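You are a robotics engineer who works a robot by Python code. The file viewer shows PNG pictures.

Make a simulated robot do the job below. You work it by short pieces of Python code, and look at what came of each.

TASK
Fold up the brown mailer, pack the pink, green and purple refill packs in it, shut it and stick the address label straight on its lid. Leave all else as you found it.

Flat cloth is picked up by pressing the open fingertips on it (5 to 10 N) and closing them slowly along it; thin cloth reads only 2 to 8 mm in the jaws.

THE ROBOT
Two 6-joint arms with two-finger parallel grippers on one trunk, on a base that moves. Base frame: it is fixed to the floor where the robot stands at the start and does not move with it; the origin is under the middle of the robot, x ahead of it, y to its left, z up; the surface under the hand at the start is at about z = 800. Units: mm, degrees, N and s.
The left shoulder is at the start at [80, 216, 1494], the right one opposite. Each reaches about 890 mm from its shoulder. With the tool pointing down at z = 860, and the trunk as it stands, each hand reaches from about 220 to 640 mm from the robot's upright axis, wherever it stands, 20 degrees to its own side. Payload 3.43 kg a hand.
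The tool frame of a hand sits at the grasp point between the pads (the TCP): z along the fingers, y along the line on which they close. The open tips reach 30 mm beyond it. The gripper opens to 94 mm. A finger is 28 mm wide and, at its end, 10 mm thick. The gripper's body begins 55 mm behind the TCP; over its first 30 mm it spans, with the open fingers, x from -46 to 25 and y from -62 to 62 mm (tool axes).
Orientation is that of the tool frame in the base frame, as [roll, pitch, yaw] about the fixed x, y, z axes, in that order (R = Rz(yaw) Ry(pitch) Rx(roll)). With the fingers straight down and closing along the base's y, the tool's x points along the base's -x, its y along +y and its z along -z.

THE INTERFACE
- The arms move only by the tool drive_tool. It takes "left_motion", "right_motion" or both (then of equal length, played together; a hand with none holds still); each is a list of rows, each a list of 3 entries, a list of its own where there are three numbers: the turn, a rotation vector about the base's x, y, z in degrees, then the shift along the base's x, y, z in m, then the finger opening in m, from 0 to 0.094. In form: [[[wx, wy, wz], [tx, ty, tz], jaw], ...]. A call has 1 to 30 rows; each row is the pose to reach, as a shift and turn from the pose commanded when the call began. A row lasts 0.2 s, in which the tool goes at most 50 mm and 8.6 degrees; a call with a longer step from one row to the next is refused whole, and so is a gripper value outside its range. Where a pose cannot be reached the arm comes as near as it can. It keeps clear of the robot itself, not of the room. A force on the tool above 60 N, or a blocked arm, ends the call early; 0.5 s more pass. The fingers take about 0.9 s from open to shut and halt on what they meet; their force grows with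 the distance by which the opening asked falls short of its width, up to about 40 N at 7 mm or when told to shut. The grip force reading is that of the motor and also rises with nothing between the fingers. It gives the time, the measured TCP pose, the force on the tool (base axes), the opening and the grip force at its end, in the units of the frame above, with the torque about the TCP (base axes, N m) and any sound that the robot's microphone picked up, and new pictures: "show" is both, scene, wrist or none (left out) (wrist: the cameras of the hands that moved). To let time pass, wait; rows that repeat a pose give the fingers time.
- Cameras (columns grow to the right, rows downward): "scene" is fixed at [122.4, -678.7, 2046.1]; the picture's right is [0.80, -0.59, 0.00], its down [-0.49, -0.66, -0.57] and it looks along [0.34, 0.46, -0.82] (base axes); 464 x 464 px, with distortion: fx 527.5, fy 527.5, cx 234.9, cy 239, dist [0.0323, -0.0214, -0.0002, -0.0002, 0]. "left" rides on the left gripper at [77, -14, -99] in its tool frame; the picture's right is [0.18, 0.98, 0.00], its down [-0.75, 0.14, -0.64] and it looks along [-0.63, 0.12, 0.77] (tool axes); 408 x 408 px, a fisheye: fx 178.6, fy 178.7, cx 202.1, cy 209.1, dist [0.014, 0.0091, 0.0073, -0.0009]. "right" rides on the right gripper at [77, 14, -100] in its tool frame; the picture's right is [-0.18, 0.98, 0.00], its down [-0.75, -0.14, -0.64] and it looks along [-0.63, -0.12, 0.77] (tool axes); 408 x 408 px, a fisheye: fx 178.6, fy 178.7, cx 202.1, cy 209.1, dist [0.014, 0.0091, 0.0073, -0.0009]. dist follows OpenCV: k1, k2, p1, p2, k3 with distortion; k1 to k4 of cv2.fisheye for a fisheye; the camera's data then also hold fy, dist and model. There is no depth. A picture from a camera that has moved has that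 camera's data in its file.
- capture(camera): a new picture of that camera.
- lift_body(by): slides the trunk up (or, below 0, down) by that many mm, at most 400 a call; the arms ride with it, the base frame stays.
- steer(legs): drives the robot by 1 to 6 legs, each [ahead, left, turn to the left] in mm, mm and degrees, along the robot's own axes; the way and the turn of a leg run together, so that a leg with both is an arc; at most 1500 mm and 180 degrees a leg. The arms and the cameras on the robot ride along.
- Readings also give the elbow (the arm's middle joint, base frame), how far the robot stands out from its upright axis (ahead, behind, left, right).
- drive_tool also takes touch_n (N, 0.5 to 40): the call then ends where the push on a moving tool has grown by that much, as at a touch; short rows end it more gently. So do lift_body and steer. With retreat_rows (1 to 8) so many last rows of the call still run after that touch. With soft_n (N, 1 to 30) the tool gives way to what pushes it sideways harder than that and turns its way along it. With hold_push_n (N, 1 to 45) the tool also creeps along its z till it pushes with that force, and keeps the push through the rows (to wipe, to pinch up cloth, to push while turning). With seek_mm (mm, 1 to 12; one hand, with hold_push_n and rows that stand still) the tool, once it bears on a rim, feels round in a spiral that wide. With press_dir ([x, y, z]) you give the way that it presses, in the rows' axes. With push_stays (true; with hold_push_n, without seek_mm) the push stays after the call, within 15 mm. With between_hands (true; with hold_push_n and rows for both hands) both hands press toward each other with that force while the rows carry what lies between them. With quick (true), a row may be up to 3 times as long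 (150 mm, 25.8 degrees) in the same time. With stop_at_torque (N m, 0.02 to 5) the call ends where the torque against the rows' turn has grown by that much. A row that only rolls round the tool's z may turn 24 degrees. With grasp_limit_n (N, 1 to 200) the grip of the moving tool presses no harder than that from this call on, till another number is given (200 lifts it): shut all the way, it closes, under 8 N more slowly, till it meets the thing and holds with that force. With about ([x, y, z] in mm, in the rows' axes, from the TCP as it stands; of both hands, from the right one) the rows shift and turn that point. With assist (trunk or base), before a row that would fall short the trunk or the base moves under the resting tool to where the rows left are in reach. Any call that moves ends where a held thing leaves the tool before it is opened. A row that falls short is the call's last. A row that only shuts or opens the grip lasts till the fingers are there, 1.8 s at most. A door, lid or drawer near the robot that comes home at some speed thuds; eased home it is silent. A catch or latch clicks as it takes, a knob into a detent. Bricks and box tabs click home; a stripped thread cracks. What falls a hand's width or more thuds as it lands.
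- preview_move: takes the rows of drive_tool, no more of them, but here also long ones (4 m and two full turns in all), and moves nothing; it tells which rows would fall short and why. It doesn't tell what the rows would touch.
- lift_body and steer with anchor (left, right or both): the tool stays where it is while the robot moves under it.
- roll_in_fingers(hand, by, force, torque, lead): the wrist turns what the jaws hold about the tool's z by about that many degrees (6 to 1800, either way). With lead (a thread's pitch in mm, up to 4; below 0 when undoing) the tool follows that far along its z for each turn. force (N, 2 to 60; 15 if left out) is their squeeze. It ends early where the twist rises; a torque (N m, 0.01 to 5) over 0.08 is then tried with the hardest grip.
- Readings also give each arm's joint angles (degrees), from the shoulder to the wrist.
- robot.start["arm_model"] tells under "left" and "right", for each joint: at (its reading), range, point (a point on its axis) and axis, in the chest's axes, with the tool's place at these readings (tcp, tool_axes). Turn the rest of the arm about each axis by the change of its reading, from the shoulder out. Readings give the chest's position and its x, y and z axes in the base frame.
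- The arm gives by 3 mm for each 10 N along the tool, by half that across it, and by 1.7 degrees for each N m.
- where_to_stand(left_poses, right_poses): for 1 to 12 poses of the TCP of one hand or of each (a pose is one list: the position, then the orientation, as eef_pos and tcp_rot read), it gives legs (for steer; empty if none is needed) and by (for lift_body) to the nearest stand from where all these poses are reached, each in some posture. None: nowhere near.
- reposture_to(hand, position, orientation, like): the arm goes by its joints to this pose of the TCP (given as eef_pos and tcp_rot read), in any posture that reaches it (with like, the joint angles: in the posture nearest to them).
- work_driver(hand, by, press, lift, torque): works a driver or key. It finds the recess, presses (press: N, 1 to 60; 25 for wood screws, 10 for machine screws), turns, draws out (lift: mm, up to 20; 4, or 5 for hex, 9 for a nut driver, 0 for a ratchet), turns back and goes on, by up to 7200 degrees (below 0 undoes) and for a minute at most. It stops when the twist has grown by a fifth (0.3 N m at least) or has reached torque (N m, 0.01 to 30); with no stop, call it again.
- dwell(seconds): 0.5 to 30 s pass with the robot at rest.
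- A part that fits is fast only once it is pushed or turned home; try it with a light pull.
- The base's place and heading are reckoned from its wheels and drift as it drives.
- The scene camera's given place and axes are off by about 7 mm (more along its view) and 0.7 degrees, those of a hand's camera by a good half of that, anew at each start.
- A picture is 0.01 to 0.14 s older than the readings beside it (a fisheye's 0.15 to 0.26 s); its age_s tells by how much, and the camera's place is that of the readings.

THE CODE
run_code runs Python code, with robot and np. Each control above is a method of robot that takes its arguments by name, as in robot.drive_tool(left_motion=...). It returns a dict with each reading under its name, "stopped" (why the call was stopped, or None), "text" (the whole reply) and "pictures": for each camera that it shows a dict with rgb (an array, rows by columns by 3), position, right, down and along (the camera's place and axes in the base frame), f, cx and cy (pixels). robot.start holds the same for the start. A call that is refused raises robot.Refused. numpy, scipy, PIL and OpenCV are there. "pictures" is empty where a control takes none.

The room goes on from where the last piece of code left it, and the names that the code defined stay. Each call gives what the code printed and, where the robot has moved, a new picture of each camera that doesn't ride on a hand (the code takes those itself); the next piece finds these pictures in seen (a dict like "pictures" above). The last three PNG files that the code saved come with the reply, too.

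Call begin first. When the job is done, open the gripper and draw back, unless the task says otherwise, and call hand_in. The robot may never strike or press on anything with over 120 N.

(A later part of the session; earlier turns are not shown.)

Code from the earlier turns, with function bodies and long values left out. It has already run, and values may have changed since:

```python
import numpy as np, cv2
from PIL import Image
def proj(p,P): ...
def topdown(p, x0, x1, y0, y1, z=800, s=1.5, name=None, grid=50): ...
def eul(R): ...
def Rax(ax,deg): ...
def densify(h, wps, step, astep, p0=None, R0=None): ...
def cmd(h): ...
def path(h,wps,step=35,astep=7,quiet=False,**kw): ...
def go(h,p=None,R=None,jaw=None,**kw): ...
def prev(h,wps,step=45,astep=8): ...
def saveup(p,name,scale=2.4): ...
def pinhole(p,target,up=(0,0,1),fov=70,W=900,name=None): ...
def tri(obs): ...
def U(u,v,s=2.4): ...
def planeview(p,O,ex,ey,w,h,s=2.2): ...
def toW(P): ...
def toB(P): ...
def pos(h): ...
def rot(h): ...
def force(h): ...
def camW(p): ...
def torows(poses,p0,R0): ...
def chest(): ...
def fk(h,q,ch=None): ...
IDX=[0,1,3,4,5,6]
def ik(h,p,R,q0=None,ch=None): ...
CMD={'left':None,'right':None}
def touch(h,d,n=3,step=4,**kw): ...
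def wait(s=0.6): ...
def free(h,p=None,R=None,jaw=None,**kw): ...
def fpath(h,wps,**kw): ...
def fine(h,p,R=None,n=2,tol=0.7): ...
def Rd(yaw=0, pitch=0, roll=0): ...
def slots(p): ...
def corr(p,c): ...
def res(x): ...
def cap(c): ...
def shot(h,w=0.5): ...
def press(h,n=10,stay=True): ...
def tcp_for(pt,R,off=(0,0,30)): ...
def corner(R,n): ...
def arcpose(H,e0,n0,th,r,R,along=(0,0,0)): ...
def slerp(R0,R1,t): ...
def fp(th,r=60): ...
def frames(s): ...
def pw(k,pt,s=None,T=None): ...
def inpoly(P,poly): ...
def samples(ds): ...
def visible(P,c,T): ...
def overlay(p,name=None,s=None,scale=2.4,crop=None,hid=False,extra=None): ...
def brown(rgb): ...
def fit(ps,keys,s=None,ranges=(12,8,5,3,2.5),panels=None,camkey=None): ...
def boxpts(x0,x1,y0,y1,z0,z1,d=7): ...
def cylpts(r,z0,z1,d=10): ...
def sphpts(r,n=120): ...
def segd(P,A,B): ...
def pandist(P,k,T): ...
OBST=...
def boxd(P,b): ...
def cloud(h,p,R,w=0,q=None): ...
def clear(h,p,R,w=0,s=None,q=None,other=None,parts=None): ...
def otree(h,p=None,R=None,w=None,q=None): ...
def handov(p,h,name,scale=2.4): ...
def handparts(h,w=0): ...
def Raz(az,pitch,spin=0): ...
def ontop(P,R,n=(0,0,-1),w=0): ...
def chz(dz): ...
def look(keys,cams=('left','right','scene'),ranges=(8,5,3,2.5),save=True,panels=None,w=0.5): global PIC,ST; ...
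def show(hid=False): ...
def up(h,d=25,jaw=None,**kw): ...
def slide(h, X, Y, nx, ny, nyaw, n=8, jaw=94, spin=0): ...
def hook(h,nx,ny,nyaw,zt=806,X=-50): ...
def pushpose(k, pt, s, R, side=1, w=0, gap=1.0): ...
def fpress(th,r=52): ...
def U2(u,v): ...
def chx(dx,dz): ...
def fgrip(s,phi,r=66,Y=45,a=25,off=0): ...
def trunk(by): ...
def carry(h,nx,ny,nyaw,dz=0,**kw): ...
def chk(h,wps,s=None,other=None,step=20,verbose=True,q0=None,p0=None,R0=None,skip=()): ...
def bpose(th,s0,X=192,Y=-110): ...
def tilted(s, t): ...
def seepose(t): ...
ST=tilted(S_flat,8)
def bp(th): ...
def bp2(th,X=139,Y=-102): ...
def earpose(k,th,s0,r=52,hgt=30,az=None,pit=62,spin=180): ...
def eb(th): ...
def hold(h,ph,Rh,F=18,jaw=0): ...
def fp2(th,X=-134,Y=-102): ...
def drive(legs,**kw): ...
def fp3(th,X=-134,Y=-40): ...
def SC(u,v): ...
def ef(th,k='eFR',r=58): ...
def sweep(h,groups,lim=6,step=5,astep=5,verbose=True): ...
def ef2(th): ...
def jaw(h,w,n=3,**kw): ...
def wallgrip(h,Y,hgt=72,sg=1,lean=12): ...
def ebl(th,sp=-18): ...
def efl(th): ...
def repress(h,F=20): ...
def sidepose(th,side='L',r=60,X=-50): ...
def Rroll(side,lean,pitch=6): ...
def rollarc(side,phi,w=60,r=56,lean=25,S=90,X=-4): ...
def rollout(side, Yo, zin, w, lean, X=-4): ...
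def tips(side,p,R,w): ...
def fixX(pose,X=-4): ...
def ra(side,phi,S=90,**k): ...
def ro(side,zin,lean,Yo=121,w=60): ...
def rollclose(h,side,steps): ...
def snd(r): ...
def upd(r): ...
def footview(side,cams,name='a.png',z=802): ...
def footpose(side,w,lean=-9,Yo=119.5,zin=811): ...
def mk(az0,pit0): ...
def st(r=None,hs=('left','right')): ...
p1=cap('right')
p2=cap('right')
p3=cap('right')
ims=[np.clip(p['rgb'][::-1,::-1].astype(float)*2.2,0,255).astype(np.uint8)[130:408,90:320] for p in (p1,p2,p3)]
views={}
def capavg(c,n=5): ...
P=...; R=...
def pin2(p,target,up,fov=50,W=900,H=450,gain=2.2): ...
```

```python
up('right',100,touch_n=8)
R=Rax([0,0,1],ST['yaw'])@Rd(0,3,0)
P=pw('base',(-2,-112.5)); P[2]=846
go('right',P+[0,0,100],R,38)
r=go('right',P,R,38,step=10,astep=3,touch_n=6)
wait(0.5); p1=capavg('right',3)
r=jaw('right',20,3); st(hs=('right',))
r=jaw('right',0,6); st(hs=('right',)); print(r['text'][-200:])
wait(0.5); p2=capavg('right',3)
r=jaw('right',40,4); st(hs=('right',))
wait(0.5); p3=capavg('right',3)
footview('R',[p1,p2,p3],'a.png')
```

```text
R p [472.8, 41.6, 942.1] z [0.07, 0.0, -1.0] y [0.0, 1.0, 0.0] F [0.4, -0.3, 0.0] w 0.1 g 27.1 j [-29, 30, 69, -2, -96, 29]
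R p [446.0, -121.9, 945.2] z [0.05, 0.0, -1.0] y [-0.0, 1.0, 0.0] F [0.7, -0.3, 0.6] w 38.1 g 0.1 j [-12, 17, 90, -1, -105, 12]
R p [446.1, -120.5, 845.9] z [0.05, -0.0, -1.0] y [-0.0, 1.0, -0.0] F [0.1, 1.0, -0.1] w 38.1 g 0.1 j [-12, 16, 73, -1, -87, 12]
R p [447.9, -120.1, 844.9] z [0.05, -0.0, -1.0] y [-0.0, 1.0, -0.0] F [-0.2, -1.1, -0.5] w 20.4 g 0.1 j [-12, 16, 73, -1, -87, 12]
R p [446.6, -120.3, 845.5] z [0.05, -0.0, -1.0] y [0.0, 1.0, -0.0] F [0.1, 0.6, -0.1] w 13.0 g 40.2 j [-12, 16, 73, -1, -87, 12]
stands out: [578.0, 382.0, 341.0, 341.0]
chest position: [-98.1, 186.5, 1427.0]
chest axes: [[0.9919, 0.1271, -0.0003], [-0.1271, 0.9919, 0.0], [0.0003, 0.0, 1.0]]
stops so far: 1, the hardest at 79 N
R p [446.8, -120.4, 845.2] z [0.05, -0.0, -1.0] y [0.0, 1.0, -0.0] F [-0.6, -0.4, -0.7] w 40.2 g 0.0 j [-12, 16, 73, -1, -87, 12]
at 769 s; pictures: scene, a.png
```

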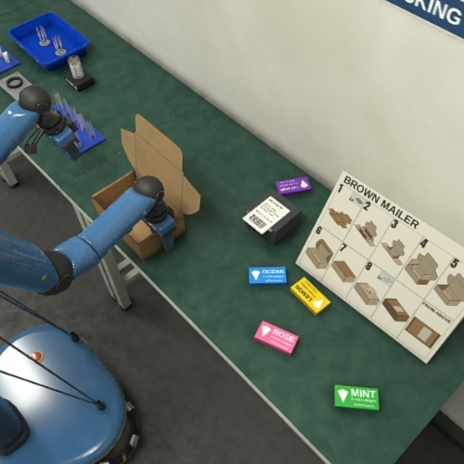

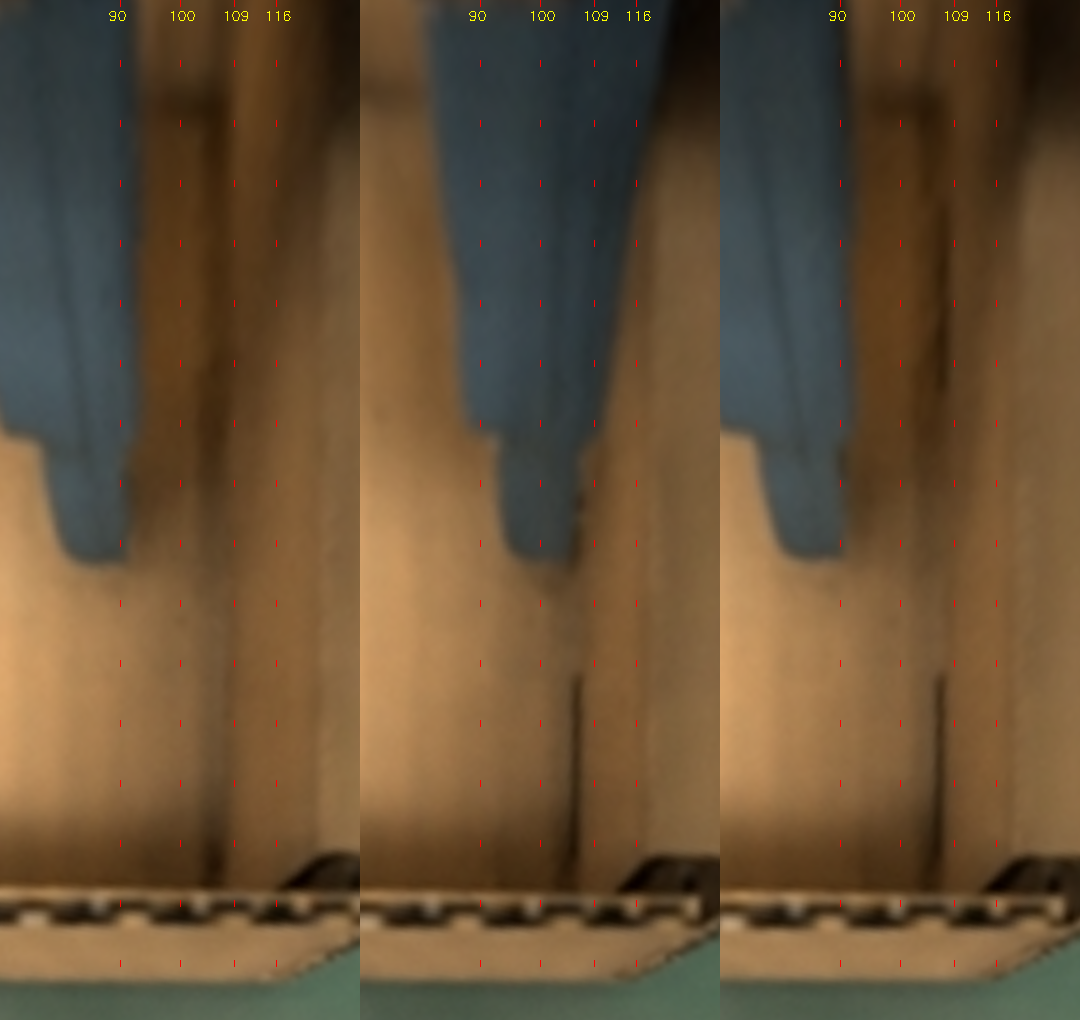

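```python
up('right',110,touch_n=8)
wp=[([400,-300,1000],Rd(-20,15,0),94),([400,-420,1010],Rd(-40,20,0),94)]
print(prev('right',wp)); path('right',wp)
wait(0.5); v1=capavg('right',3); sc=capavg('scene',3)
for v in (v1,sc): v['rgb']=v['rgb'].astype(np.uint8)
topdown(v1,380,980,-900,-100,820,1.4,'a.png'); topdown(sc,380,980,-900,-100,820,1.4,'b.png')
wl=[([250,380,980],Rd(45,12,0),0),([60,450,980],Rd(75,12,0),0)]
CMD['left']=None; print(prev('left',wl)); chk('left',wl)
print(OBST)
```

```text
R p [446.5, -120.3, 955.0] z [0.05, -0.0, -1.0] y [0.0, 1.0, -0.0] F [0.4, -0.2, 0.0] w 40.2 g 0.1 j [-12, 17, 92, -1, -106, 12]
every row is in reach
R p [399.5, -421.2, 1009.9] z [0.34, -0.0, -0.94] y [0.6, 0.77, 0.22] F [-0.3, 0.4, 0.2] w 93.6 g 0.1 j [31, 10, 110, 10, -102, 13]
left hand would fall short: row 8, 9, 10, 11 (row 8: the arm would meet the robot's body; short by 34.0 mm and 5.0 degrees; no clear posture reaches the last pose from here; it does with the base -100.0 mm ahead and 0.0 to the left; with assist the robot looks for a place from which the rows are in reach)
left ikerr 0.6 {'body': ('WL', 142), 'cam': ('SL', 198), 'fing': ('SL', 118), 'arm': ('T', 222)} qmin [0, -17, 115, 0, -115, -3] qmax [84, 3, 134, 13, -106, 11]
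{'table': (349, 960, -900, 1500, 740, 800), 'disp': (672, 800, -338, -220, 800, 878), 'sleeves': (438, 580, 368, 600, 800, 885), 'wall': (900, 1200, -2000, 2000, 0, 2000), 'ocean': (530, 650, -460, -345, 800, 822), 'label': (638, 755, -320, -240, 868, 880)}
at 776 s; pictures: scene, a.png, b.png
```

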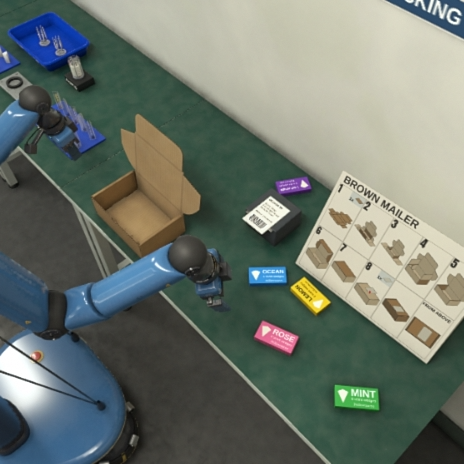

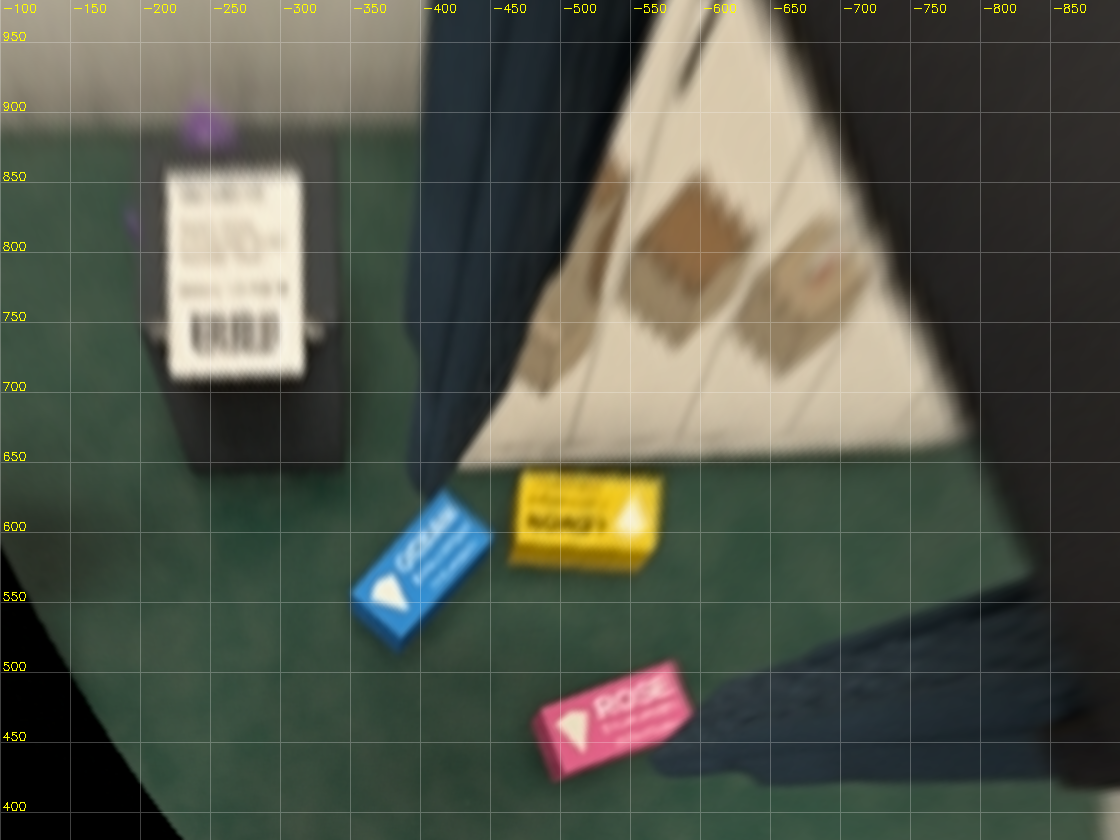

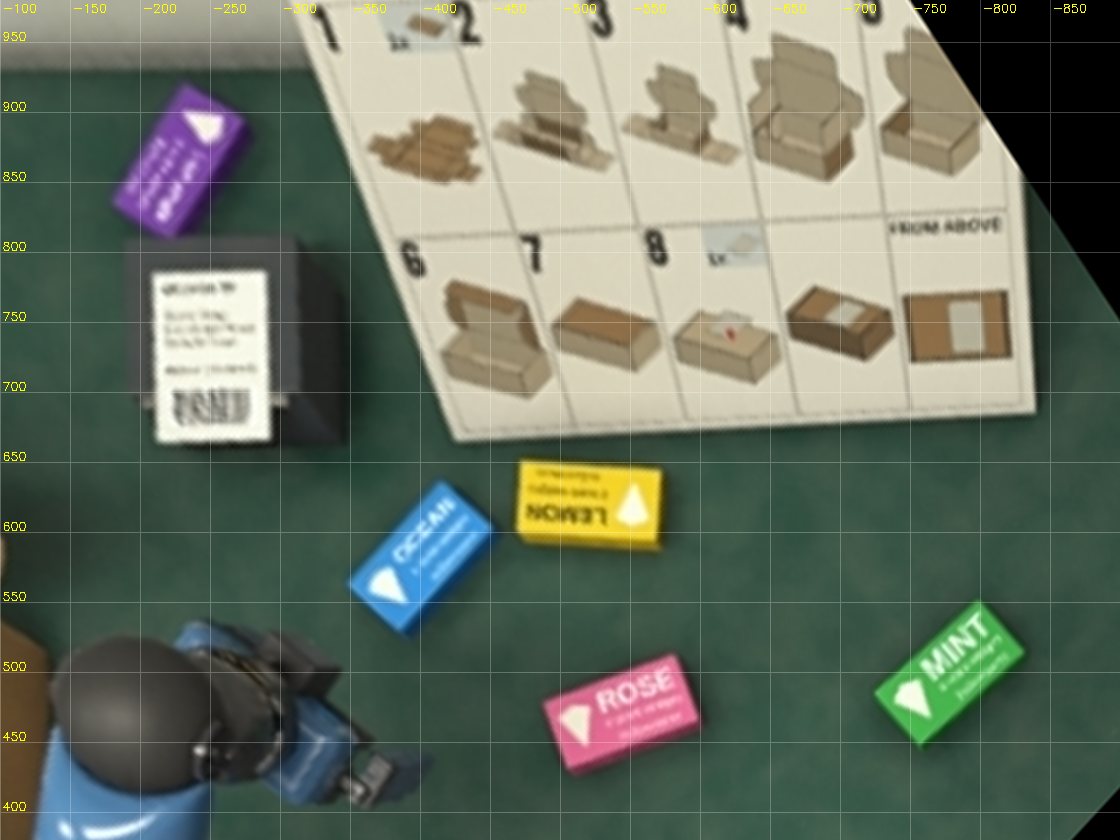

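```python
def mkch(x,y,z,yaw): return (np.array([x,y,z],float),Rax([0,0,1],yaw))
ch=mkch(0,-200,1340,0)
for nm,P,R in (('rose',[472,-543,836],Raz(-71,8)),('mint',[501,-778,836],Raz(-48,8)),('box',[460,27,840],Raz(0,8)),('boxup',[450,27,950],Raz(0,8)),('box2',[460,-43,840],Raz(0,8)),('roseup',[472,-543,950],Raz(-71,8))):
    q,e=ik('right',np.array(P,float),R,ch=ch); print(nm,np.round(q[IDX]),round(e,1))
wl=[([330,380,1030],Rd(25,20,0),0),([230,530,1060],Raz(45,25),0)]
CMD['left']=None; print(prev('left',wl)); chk('left',wl)
```

```text
rose [  15.    7.   99.   -7. -102.   55.] 0.0
mint [ 40.  29.  67.  -1. -88.   8.] 0.0
box [-52.  37.  55.  -6. -86.  52.] 0.0
boxup [ -52.   37.   74.   -7. -106.   50.] 0.0
box2 [-47.  26.  73.  -6. -93.  46.] 0.0
roseup [  15.   10.  115.   -8. -115.   52.] 18.7
every row is in reach
left ikerr 0.0 {'body': ('WL', 141), 'cam': ('SL', 201), 'fing': ('SL', 122), 'arm': ('T', 221)} qmin [0, -1, 115, 0, -109, -8] qmax [55, 3, 130, 11, -105, 2]
at 776 s; pictures: scene
```

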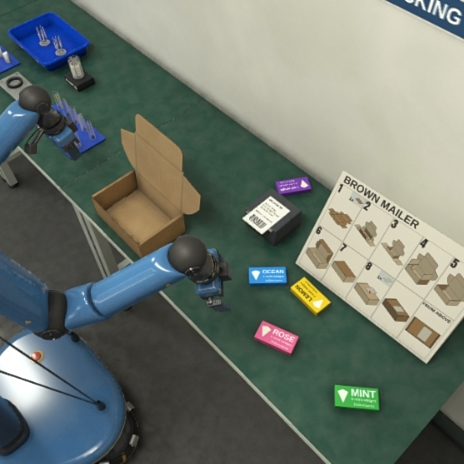

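```python
path('left',wl)
drive([[90,-200,0]])
r=upd(robot.lift_body(by=-55)); CMD['left']=CMD['right']=None; st(); print(chest())
wp=[([480,-560,915],Raz(-71,14),94)]
print(prev('right',wp)); path('right',wp)
wait(0.6); v1=capavg('right',3); v1['rgb']=v1['rgb'].astype(np.uint8)
topdown(v1,390,560,-640,-450,824,5,'a.png',grid=20)
Image.fromarray(v1['rgb'][::-1,::-1]).resize((816,816),Image.BICUBIC).save('b.png')
```

```text
L p [231.8, 529.8, 1059.6] z [0.31, 0.3, -0.9] y [-0.7, 0.71, -0.0] F [-0.5, 0.3, -0.1] w 0.0 g 28.2 j [55, 1, 130, 5, -106, -8]
L p [319.6, 331.6, 1061.1] z [0.3, 0.3, -0.91] y [-0.71, 0.71, 0.0] F [-0.3, -0.5, -0.5] w 0.0 g 28.2 j [55, 1, 130, 4, -106, -8]
R p [490.2, -618.4, 1009.1] z [0.34, -0.0, -0.94] y [0.6, 0.77, 0.22] F [-0.4, 0.1, 0.2] w 93.6 g 0.1 j [31, 10, 110, 10, -102, 13]
chest [   2. -201. 1428.] [13.7, 2.8, 7.4]
L p [318.2, 332.9, 1006.0] z [0.3, 0.3, -0.9] y [-0.71, 0.71, 0.0] F [-0.8, 0.1, 0.2] w 0.0 g 28.6 j [55, 2, 130, 4, -106, -8]
R p [491.0, -616.5, 955.1] z [0.34, -0.0, -0.94] y [0.6, 0.77, 0.22] F [0.0, 0.0, 0.2] w 93.6 g 0.1 j [31, 10, 110, 10, -102, 13]
(array([ 2.71824610e-01, -1.99350385e+02,  1.37250000e+03]), array([[ 9.99966570e-01, -2.05630665e-03,  1.85672428e-04],
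       [ 2.05630665e-03,  9.99966570e-01, -1.24602366e-04],
       [-2.00000000e-04,  1.00000000e-04,  1.00000000e+00]]))
every row is in reach
R p [478.6, -561.7, 915.9] z [0.08, -0.24, -0.97] y [0.95, 0.32, -0.0] F [0.8, 0.4, -0.1] w 93.6 g 0.0 j [14, 8, 105, -13, -106, 53]
at 785 s; pictures: scene, a.png, b.png
```

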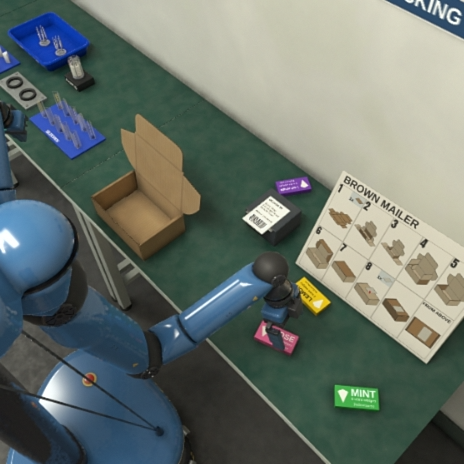

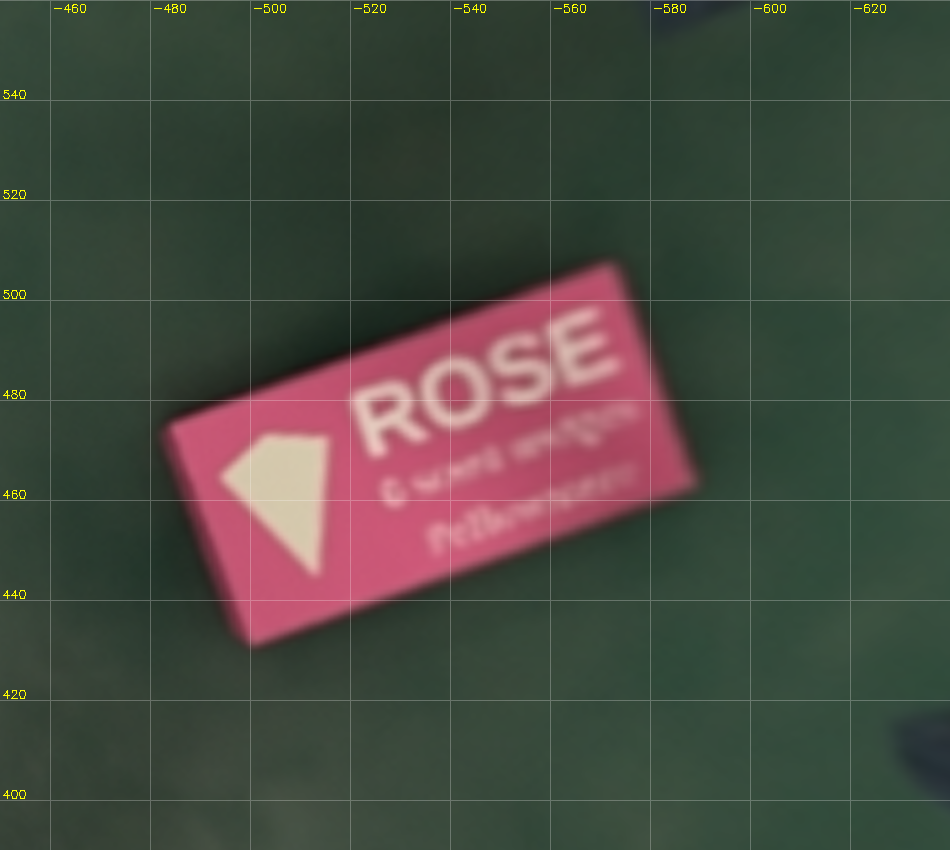

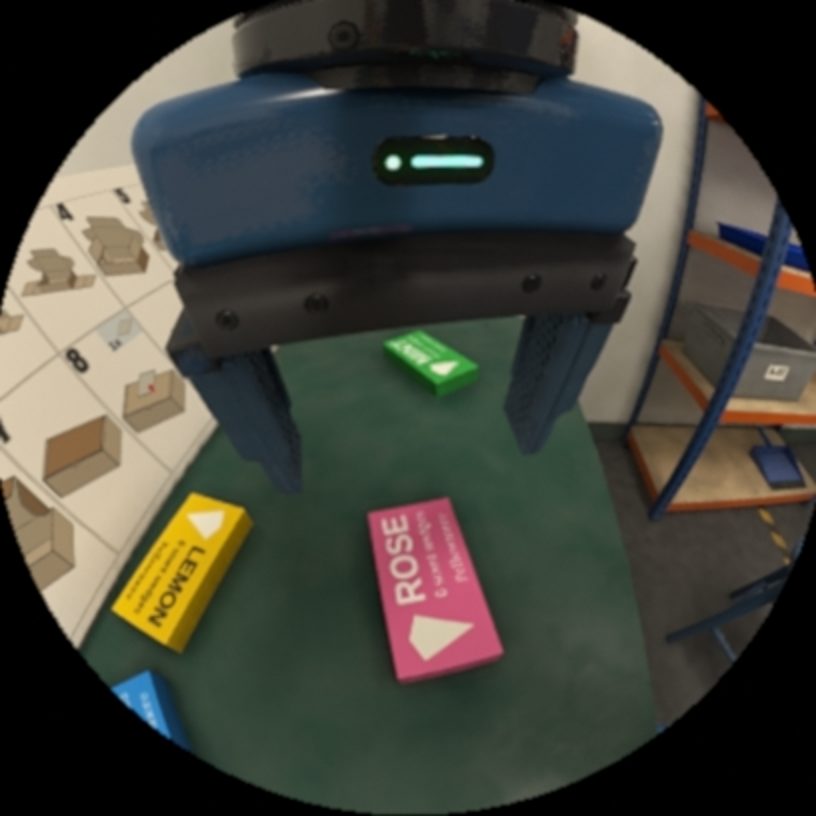

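```python
def pickpack(h,c,az,pitch,ztip=807.5,w0=74):
    R=Raz(az,pitch); P=np.array([c[0],c[1],ztip])-R[:,2]*30
    free(h,P+[0,0,45],R,w0,step=20)
    r=go(h,P,R,w0,step=6,touch_n=5)
    if r['stopped']: return None
    r=jaw(h,0,6,grasp_limit_n=18); st(hs=(h,))
    return P,R
f0=np.array(upd(robot.dwell(seconds=1))['right_contact_force'])
pickpack('right',(469,-537),-69.7,10)
go('right',pos('right')+[0,0,50],None,0,step=12)
r=upd(robot.dwell(seconds=1.5)); print(f0,r['text'])
v1=cap('right'); Image.fromarray(v1['rgb'][::-1,::-1]).resize((816,816),Image.BICUBIC).save('b.png')
```

```text
R p [468.6, -530.7, 880.4] z [0.07, -0.16, -0.98] y [0.94, 0.35, 0.01] F [0.3, 0.1, 0.4] w 73.8 g 0.1 j [13, 5, 104, -8, -103, 55]
R p [467.0, -531.1, 836.1] z [0.07, -0.16, -0.98] y [0.94, 0.35, 0.01] F [-0.4, -1.2, -0.2] w 73.8 g 0.0 j [13, 4, 97, -8, -95, 56]
R p [467.5, -530.8, 836.2] z [0.06, -0.16, -0.98] y [0.94, 0.35, 0.0] F [-0.9, 1.0, 0.6] w 48.7 g 15.4 j [13, 4, 97, -8, -95, 56]
R p [468.7, -530.8, 885.5] z [0.06, -0.16, -0.98] y [0.94, 0.35, 0.0] F [-0.3, -0.3, -0.4] w 48.7 g 15.0 j [13, 6, 104, -8, -104, 55]
[0.4 0.7 0.6] clock: 795.1
left_eef_pos: [262.6, 569.9, 1004.9]
left_tcp_rot: [179.9, 25.0, -127.6]
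left_contact_force: [-0.1, 0.2, -0.6]
left_mean force: [0.0, -0.04, 0.04]
left_wrist_torque: [0.03, -0.01, -0.01]
left_width: 0.0
left_gripper_force: 28.4
left_joint angles: [55.2, 1.5, 0.0, 129.5, 4.5, -106.2, -8.0]
left_elbow: [85.6, 267.9, 1009.7]
right_eef_pos: [521.3, -268.0, 885.2]
right_tcp_rot: [179.8, 10.1, 117.6]
right_contact_force: [0.1, -0.4, -0.4]
right_mean force: [-0.03, 0.0, -0.33]
right_wrist_torque: [0.0, 0.0, -0.01]
right_width: 48.7
right_gripper_force: 15.0
right_joint angles: [12.7, 5.6, 0.0, 104.1, -8.5, -104.0, 54.7]
right_elbow: [195.1, -207.0, 1015.4]
trunk travel left (down, up): [-704.0, 136.0]
robot x, y, heading: [13.5, 3.2, 7.4]
stands out: [517.0, 403.0, 565.0, 372.0]
chest position: [14.6, 1.5, 1372.5]
chest axes: [[0.9916, 0.1291, -0.0002], [-0.1291, 0.9916, 0.0], [0.0002, 0.0, 1.0]]
stops so far: 1, the hardest at 79 N
at 795 s; pictures: scene, b.png
```

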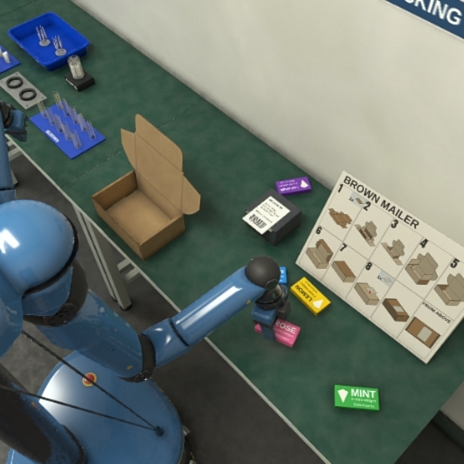

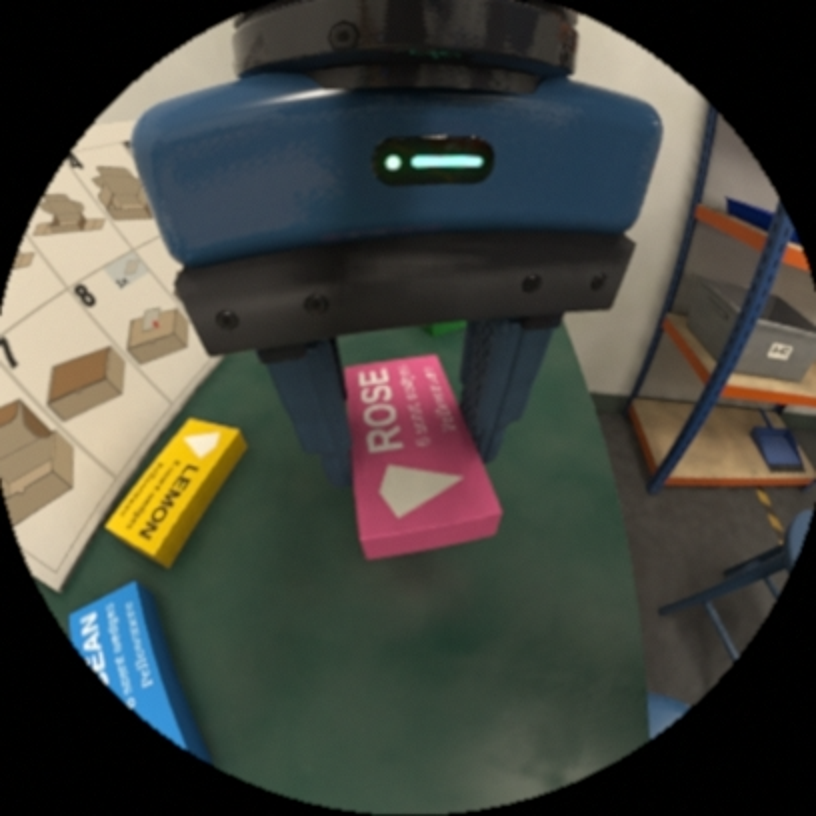

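```python
wp=[([460,-420,950],Raz(-40,24),0),([430,-200,955],Raz(0,20),0),([435,0,950],Raz(0,12),0)]
chk('right',wp); print(prev('right',wp))
path('right',wp,step=30,astep=6)
look(('x','y','yaw','lid'),cams=('right',))
```

```text
right ikerr 0.0 {'body': ('lid', 77), 'cam': ('SR', 139), 'fing': ('rR', 41), 'arm': ('T', 132)} qmin [-53, -2, 81, -18, -106, 33] qmax [10, 29, 123, -10, -103, 53]
every row is in reach
R p [435.9, 0.1, 949.2] z [0.2, 0.0, -0.98] y [-0.0, 1.0, 0.0] F [0.0, 0.3, -0.6] w 48.7 g 15.3 j [-53, 29, 81, -9, -103, 50]
{'x': 444.3, 'y': -7.1, 'yaw': -0.5, 'lid': -6.3} n 783 med 0.46
at 800 s; pictures: scene, a.png, b.png, c.png
```

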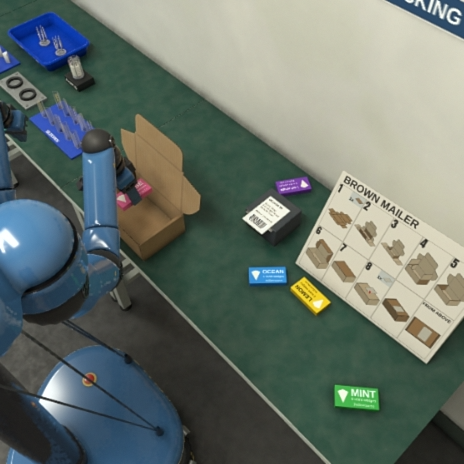

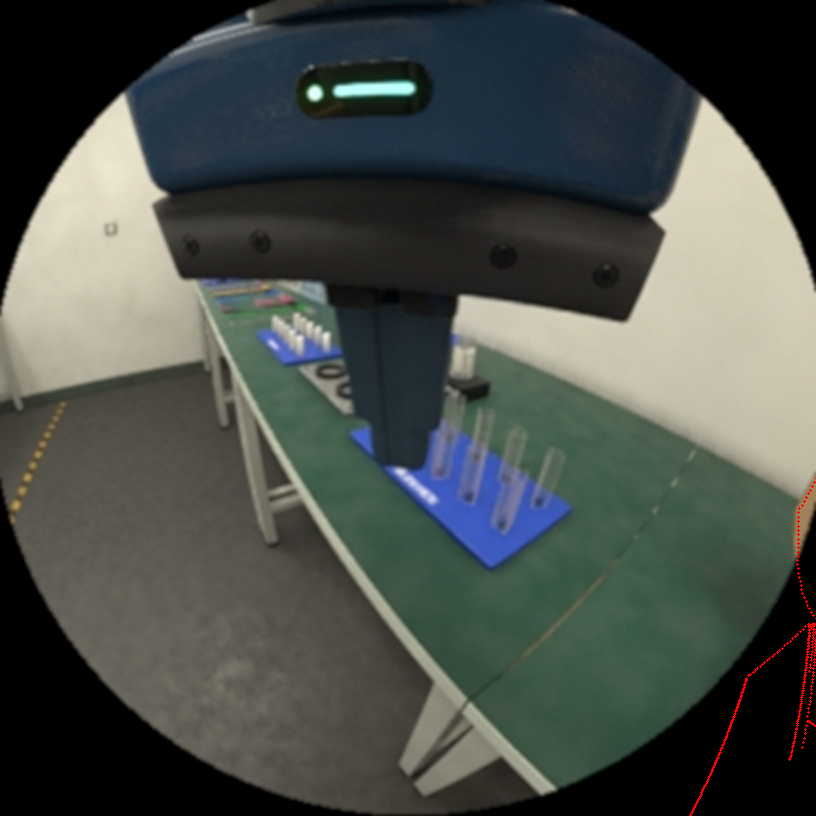

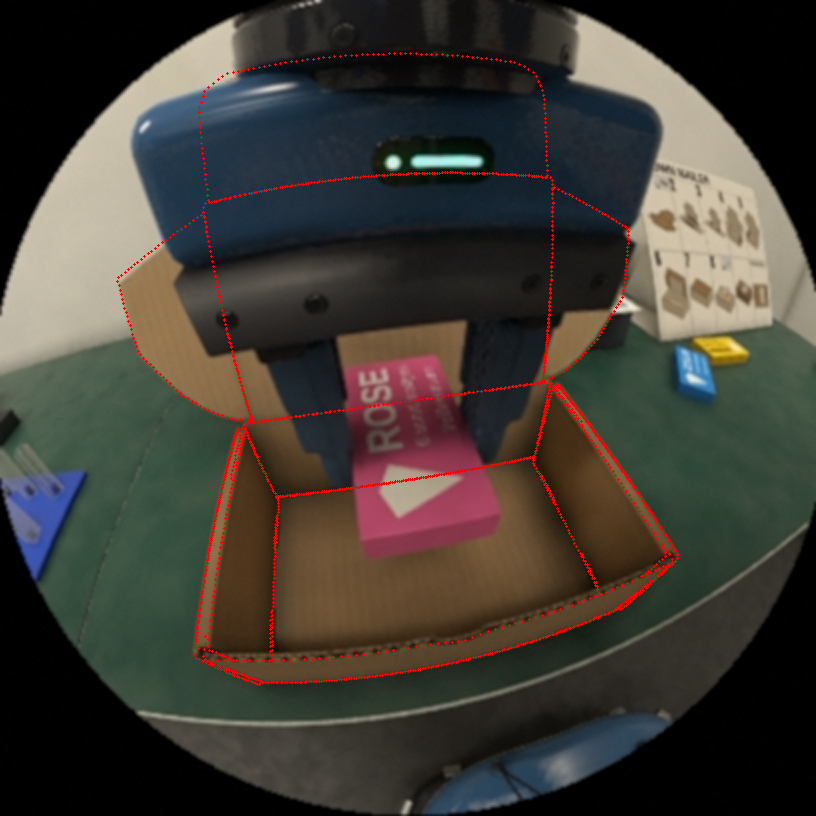

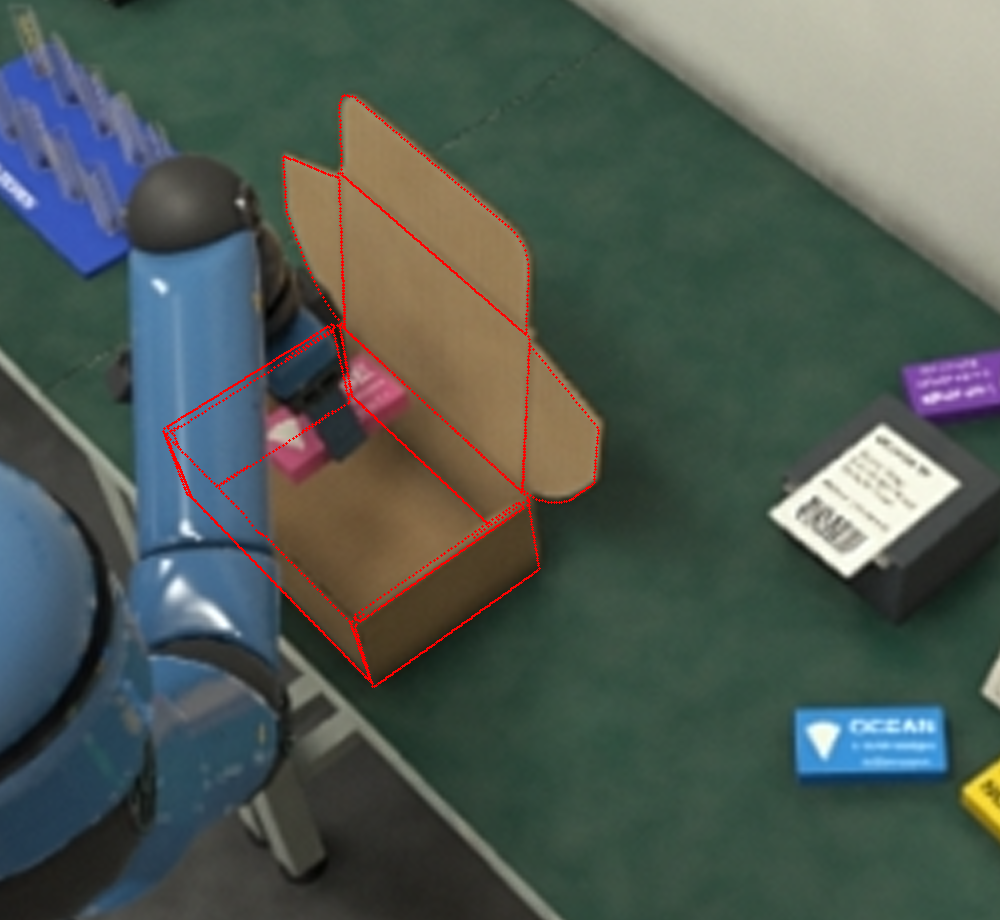

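```python
def placepack(h,X,Y,pitch,zfloor=803,ztip_rel=7.5,wopen=60):
    R=Raz(ST['yaw'],pitch); c=pw('base',(X,Y)); P=np.array([c[0],c[1],zfloor+ztip_rel])-R[:,2]*30
    print(clear(h,P,R,wopen))
    top=P.copy(); top[2]=max(pos(h)[2]-5,P[2]+40)
    free(h,top,R,0,step=12)
    r=go(h,P+[0,0,10],R,0,step=8,touch_n=4)
    if r['stopped']: return False
    r=go(h,P+[0,0,-4],R,0,step=1.5,touch_n=2.5)
    print('dz',round(pos(h)[2]-P[2],1))
    return True
if placepack('right',12,34,10):
    r=jaw('right',62,4); st(hs=('right',))
    up('right',108,touch_n=6)
look(('x','y','yaw','lid'),cams=('right',))
```

```text
{'body': ('IL', 19), 'cam': ('F', 34), 'fing': ('base', 7)}
R p [451.4, 28.2, 945.0] z [0.18, -0.0, -0.98] y [0.01, 1.0, -0.0] F [0.1, -0.0, -0.7] w 48.7 g 15.8 j [-53, 35, 71, -8, -100, 52]
R p [450.2, 27.0, 850.5] z [0.18, -0.0, -0.98] y [0.01, 1.0, -0.0] F [0.3, 0.7, 0.0] w 48.7 g 15.6 j [-53, 35, 54, -8, -83, 54]
R p [451.3, 26.3, 840.5] z [0.18, -0.0, -0.98] y [0.01, 1.0, -0.0] F [1.0, -0.1, 1.4] w 48.7 g 15.5 j [-53, 35, 51, -8, -81, 54]
  NOTE: stopped in row 10 (right hand): the force on the tool changed by as much as was asked; the commanded pose now lies on the row's line, as far along as the tool got
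dz 0.5
R p [451.4, 26.2, 839.6] z [0.18, -0.0, -0.98] y [0.01, 1.0, -0.0] F [-0.8, -0.8, 0.1] w 62.5 g 0.0 j [-53, 35, 52, -8, -81, 54]
R p [452.3, 25.0, 946.9] z [0.18, -0.0, -0.98] y [0.01, 1.0, -0.0] F [-0.2, 0.3, 0.1] w 62.5 g 0.0 j [-53, 35, 71, -8, -100, 51]
{'x': 445.1, 'y': -7.2, 'yaw': -0.3, 'lid': -7.3} n 799 med 0.45
at 815 s; pictures: scene, a.png, b.png, c.png
```

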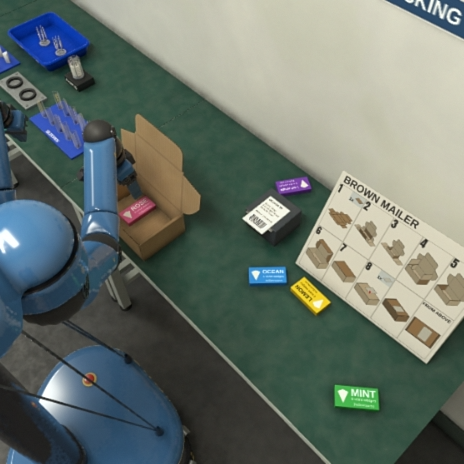

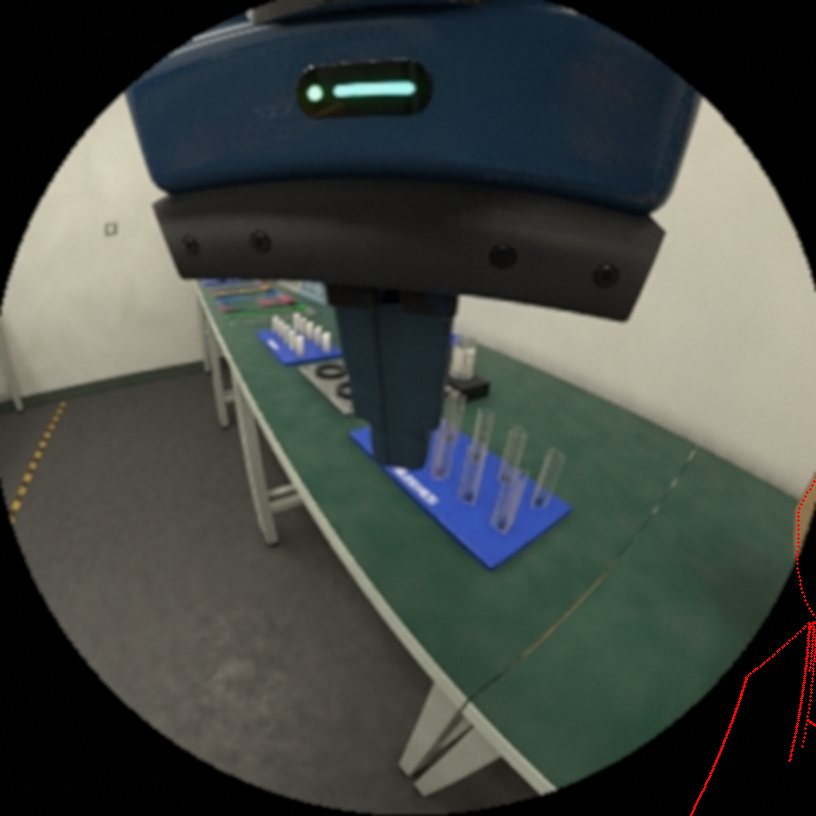

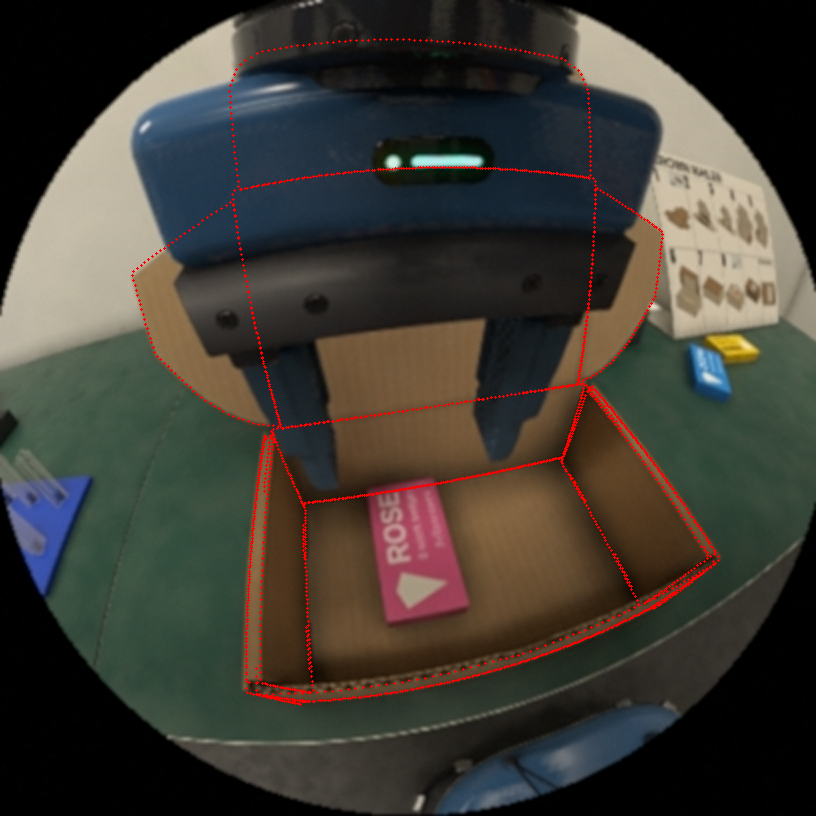

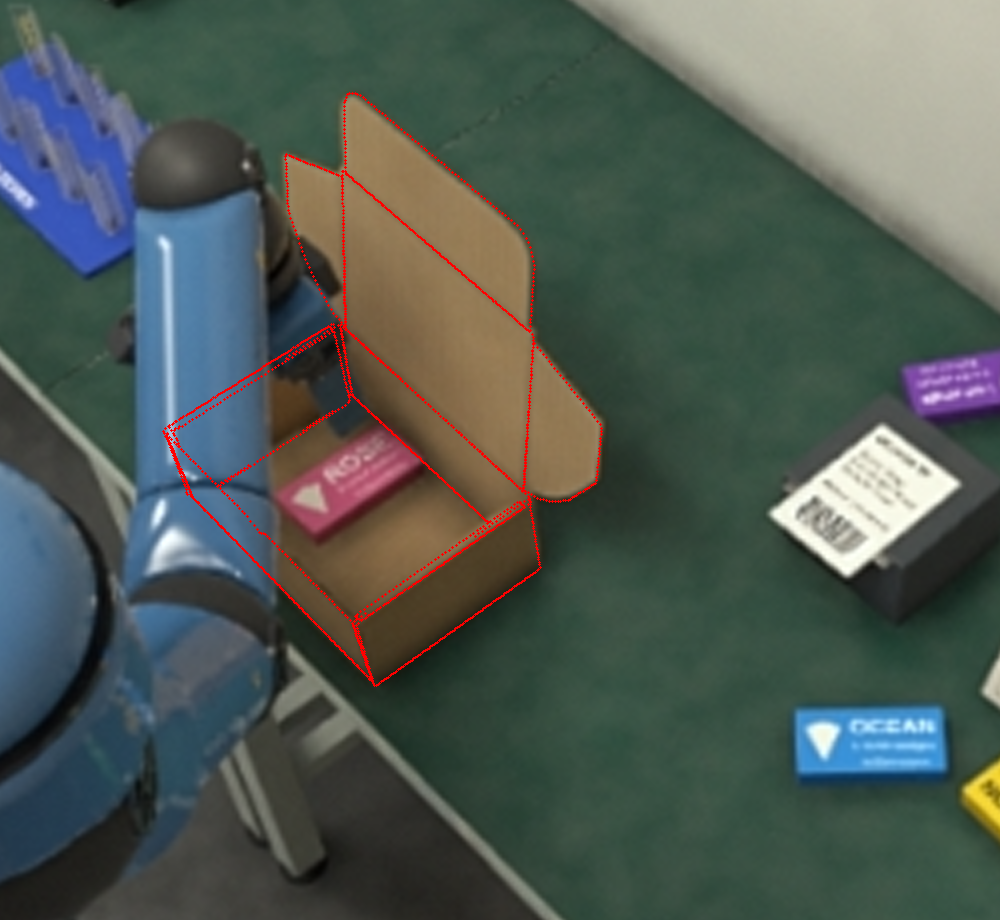

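```python
wp=[([430,-200,955],Raz(0,20),74),([450,-480,950],Raz(-40,24),74),([500,-780,915],Raz(-48,14),94)]
CMD['right']=None; chk('right',wp); print(prev('right',wp))
path('right',wp,step=35,astep=6)
wait(0.6); v1=capavg('right',3); v1['rgb']=v1['rgb'].astype(np.uint8)
topdown(v1,420,580,-860,-690,821,5,'a.png',grid=20)
Image.fromarray(v1['rgb'][::-1,::-1]).resize((816,816),Image.BICUBIC).save('b.png')
```

```text
right ikerr 0.0 {'body': ('lid', 62), 'cam': ('SR', 137), 'fing': ('rR', 39), 'arm': ('T', 119)} qmin [-52, -5, 77, -15, -106, 7] qmax [41, 32, 126, -2, -92, 50]
every row is in reach
R p [499.9, -779.1, 916.5] z [0.17, -0.18, -0.97] y [0.74, 0.67, 0.0] F [-1.6, 0.2, -0.2] w 93.7 g 0.1 j [41, 26, 80, -2, -92, 7]
at 821 s; pictures: scene, a.png, b.png
```

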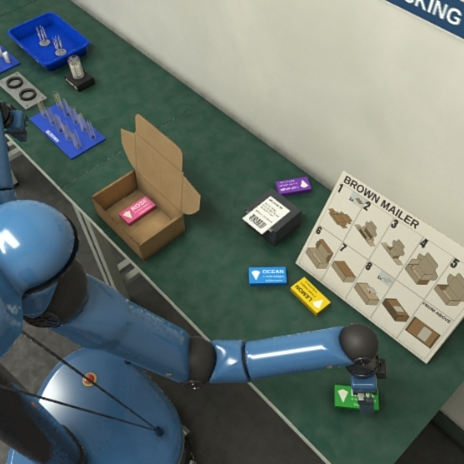

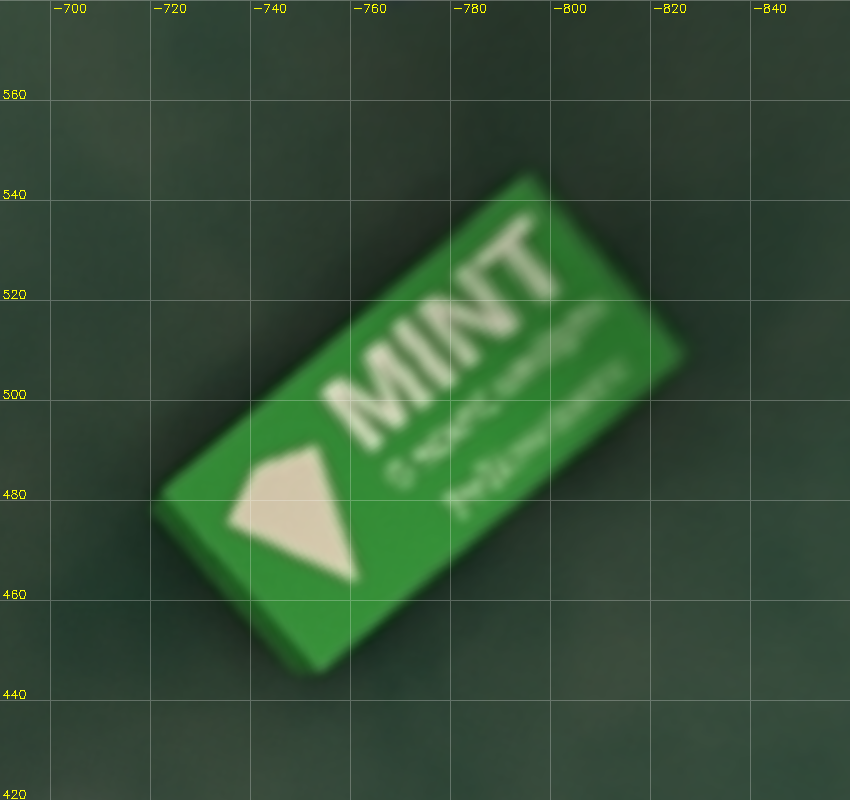

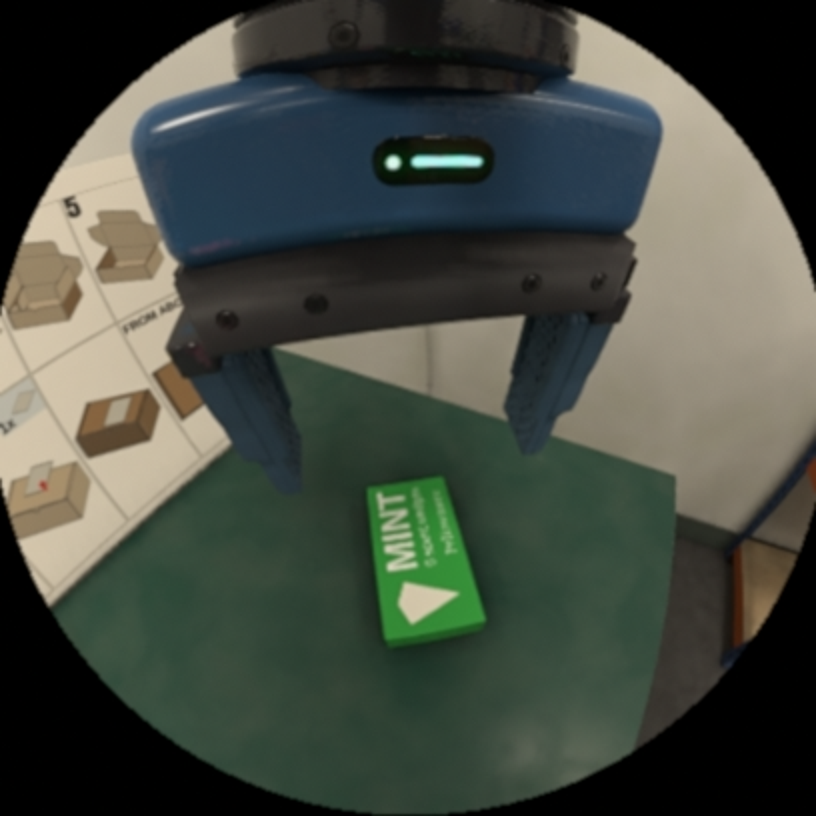

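```python
wp=[([560,-770,950],Raz(-10,40),94),([620,-770,950],Raz(0,55),94)]
chk('right',wp); print(prev('right',wp))
path('right',wp,step=20,astep=6,touch_n=8)
wait(0.6); vc=capavg('right',6)
Image.fromarray(vc['rgb'].astype(np.uint8)[::-1,::-1]).resize((1224,1224),Image.BICUBIC).save('b.png')
```

```text
right ikerr 0.0 {'body': ('table', 161), 'cam': ('table', 116), 'fing': ('table', 88), 'arm': ('table', 223)} qmin [41, 21, 71, 1, -89, -53] qmax [44, 26, 86, 41, -59, 1]
every row is in reach
R p [619.1, -768.6, 951.1] z [0.82, 0.0, -0.57] y [0.0, 1.0, 0.0] F [0.1, 0.8, 0.1] w 93.7 g 0.1 j [44, 26, 72, 41, -59, -53]
at 827 s; pictures: scene, b.png
```

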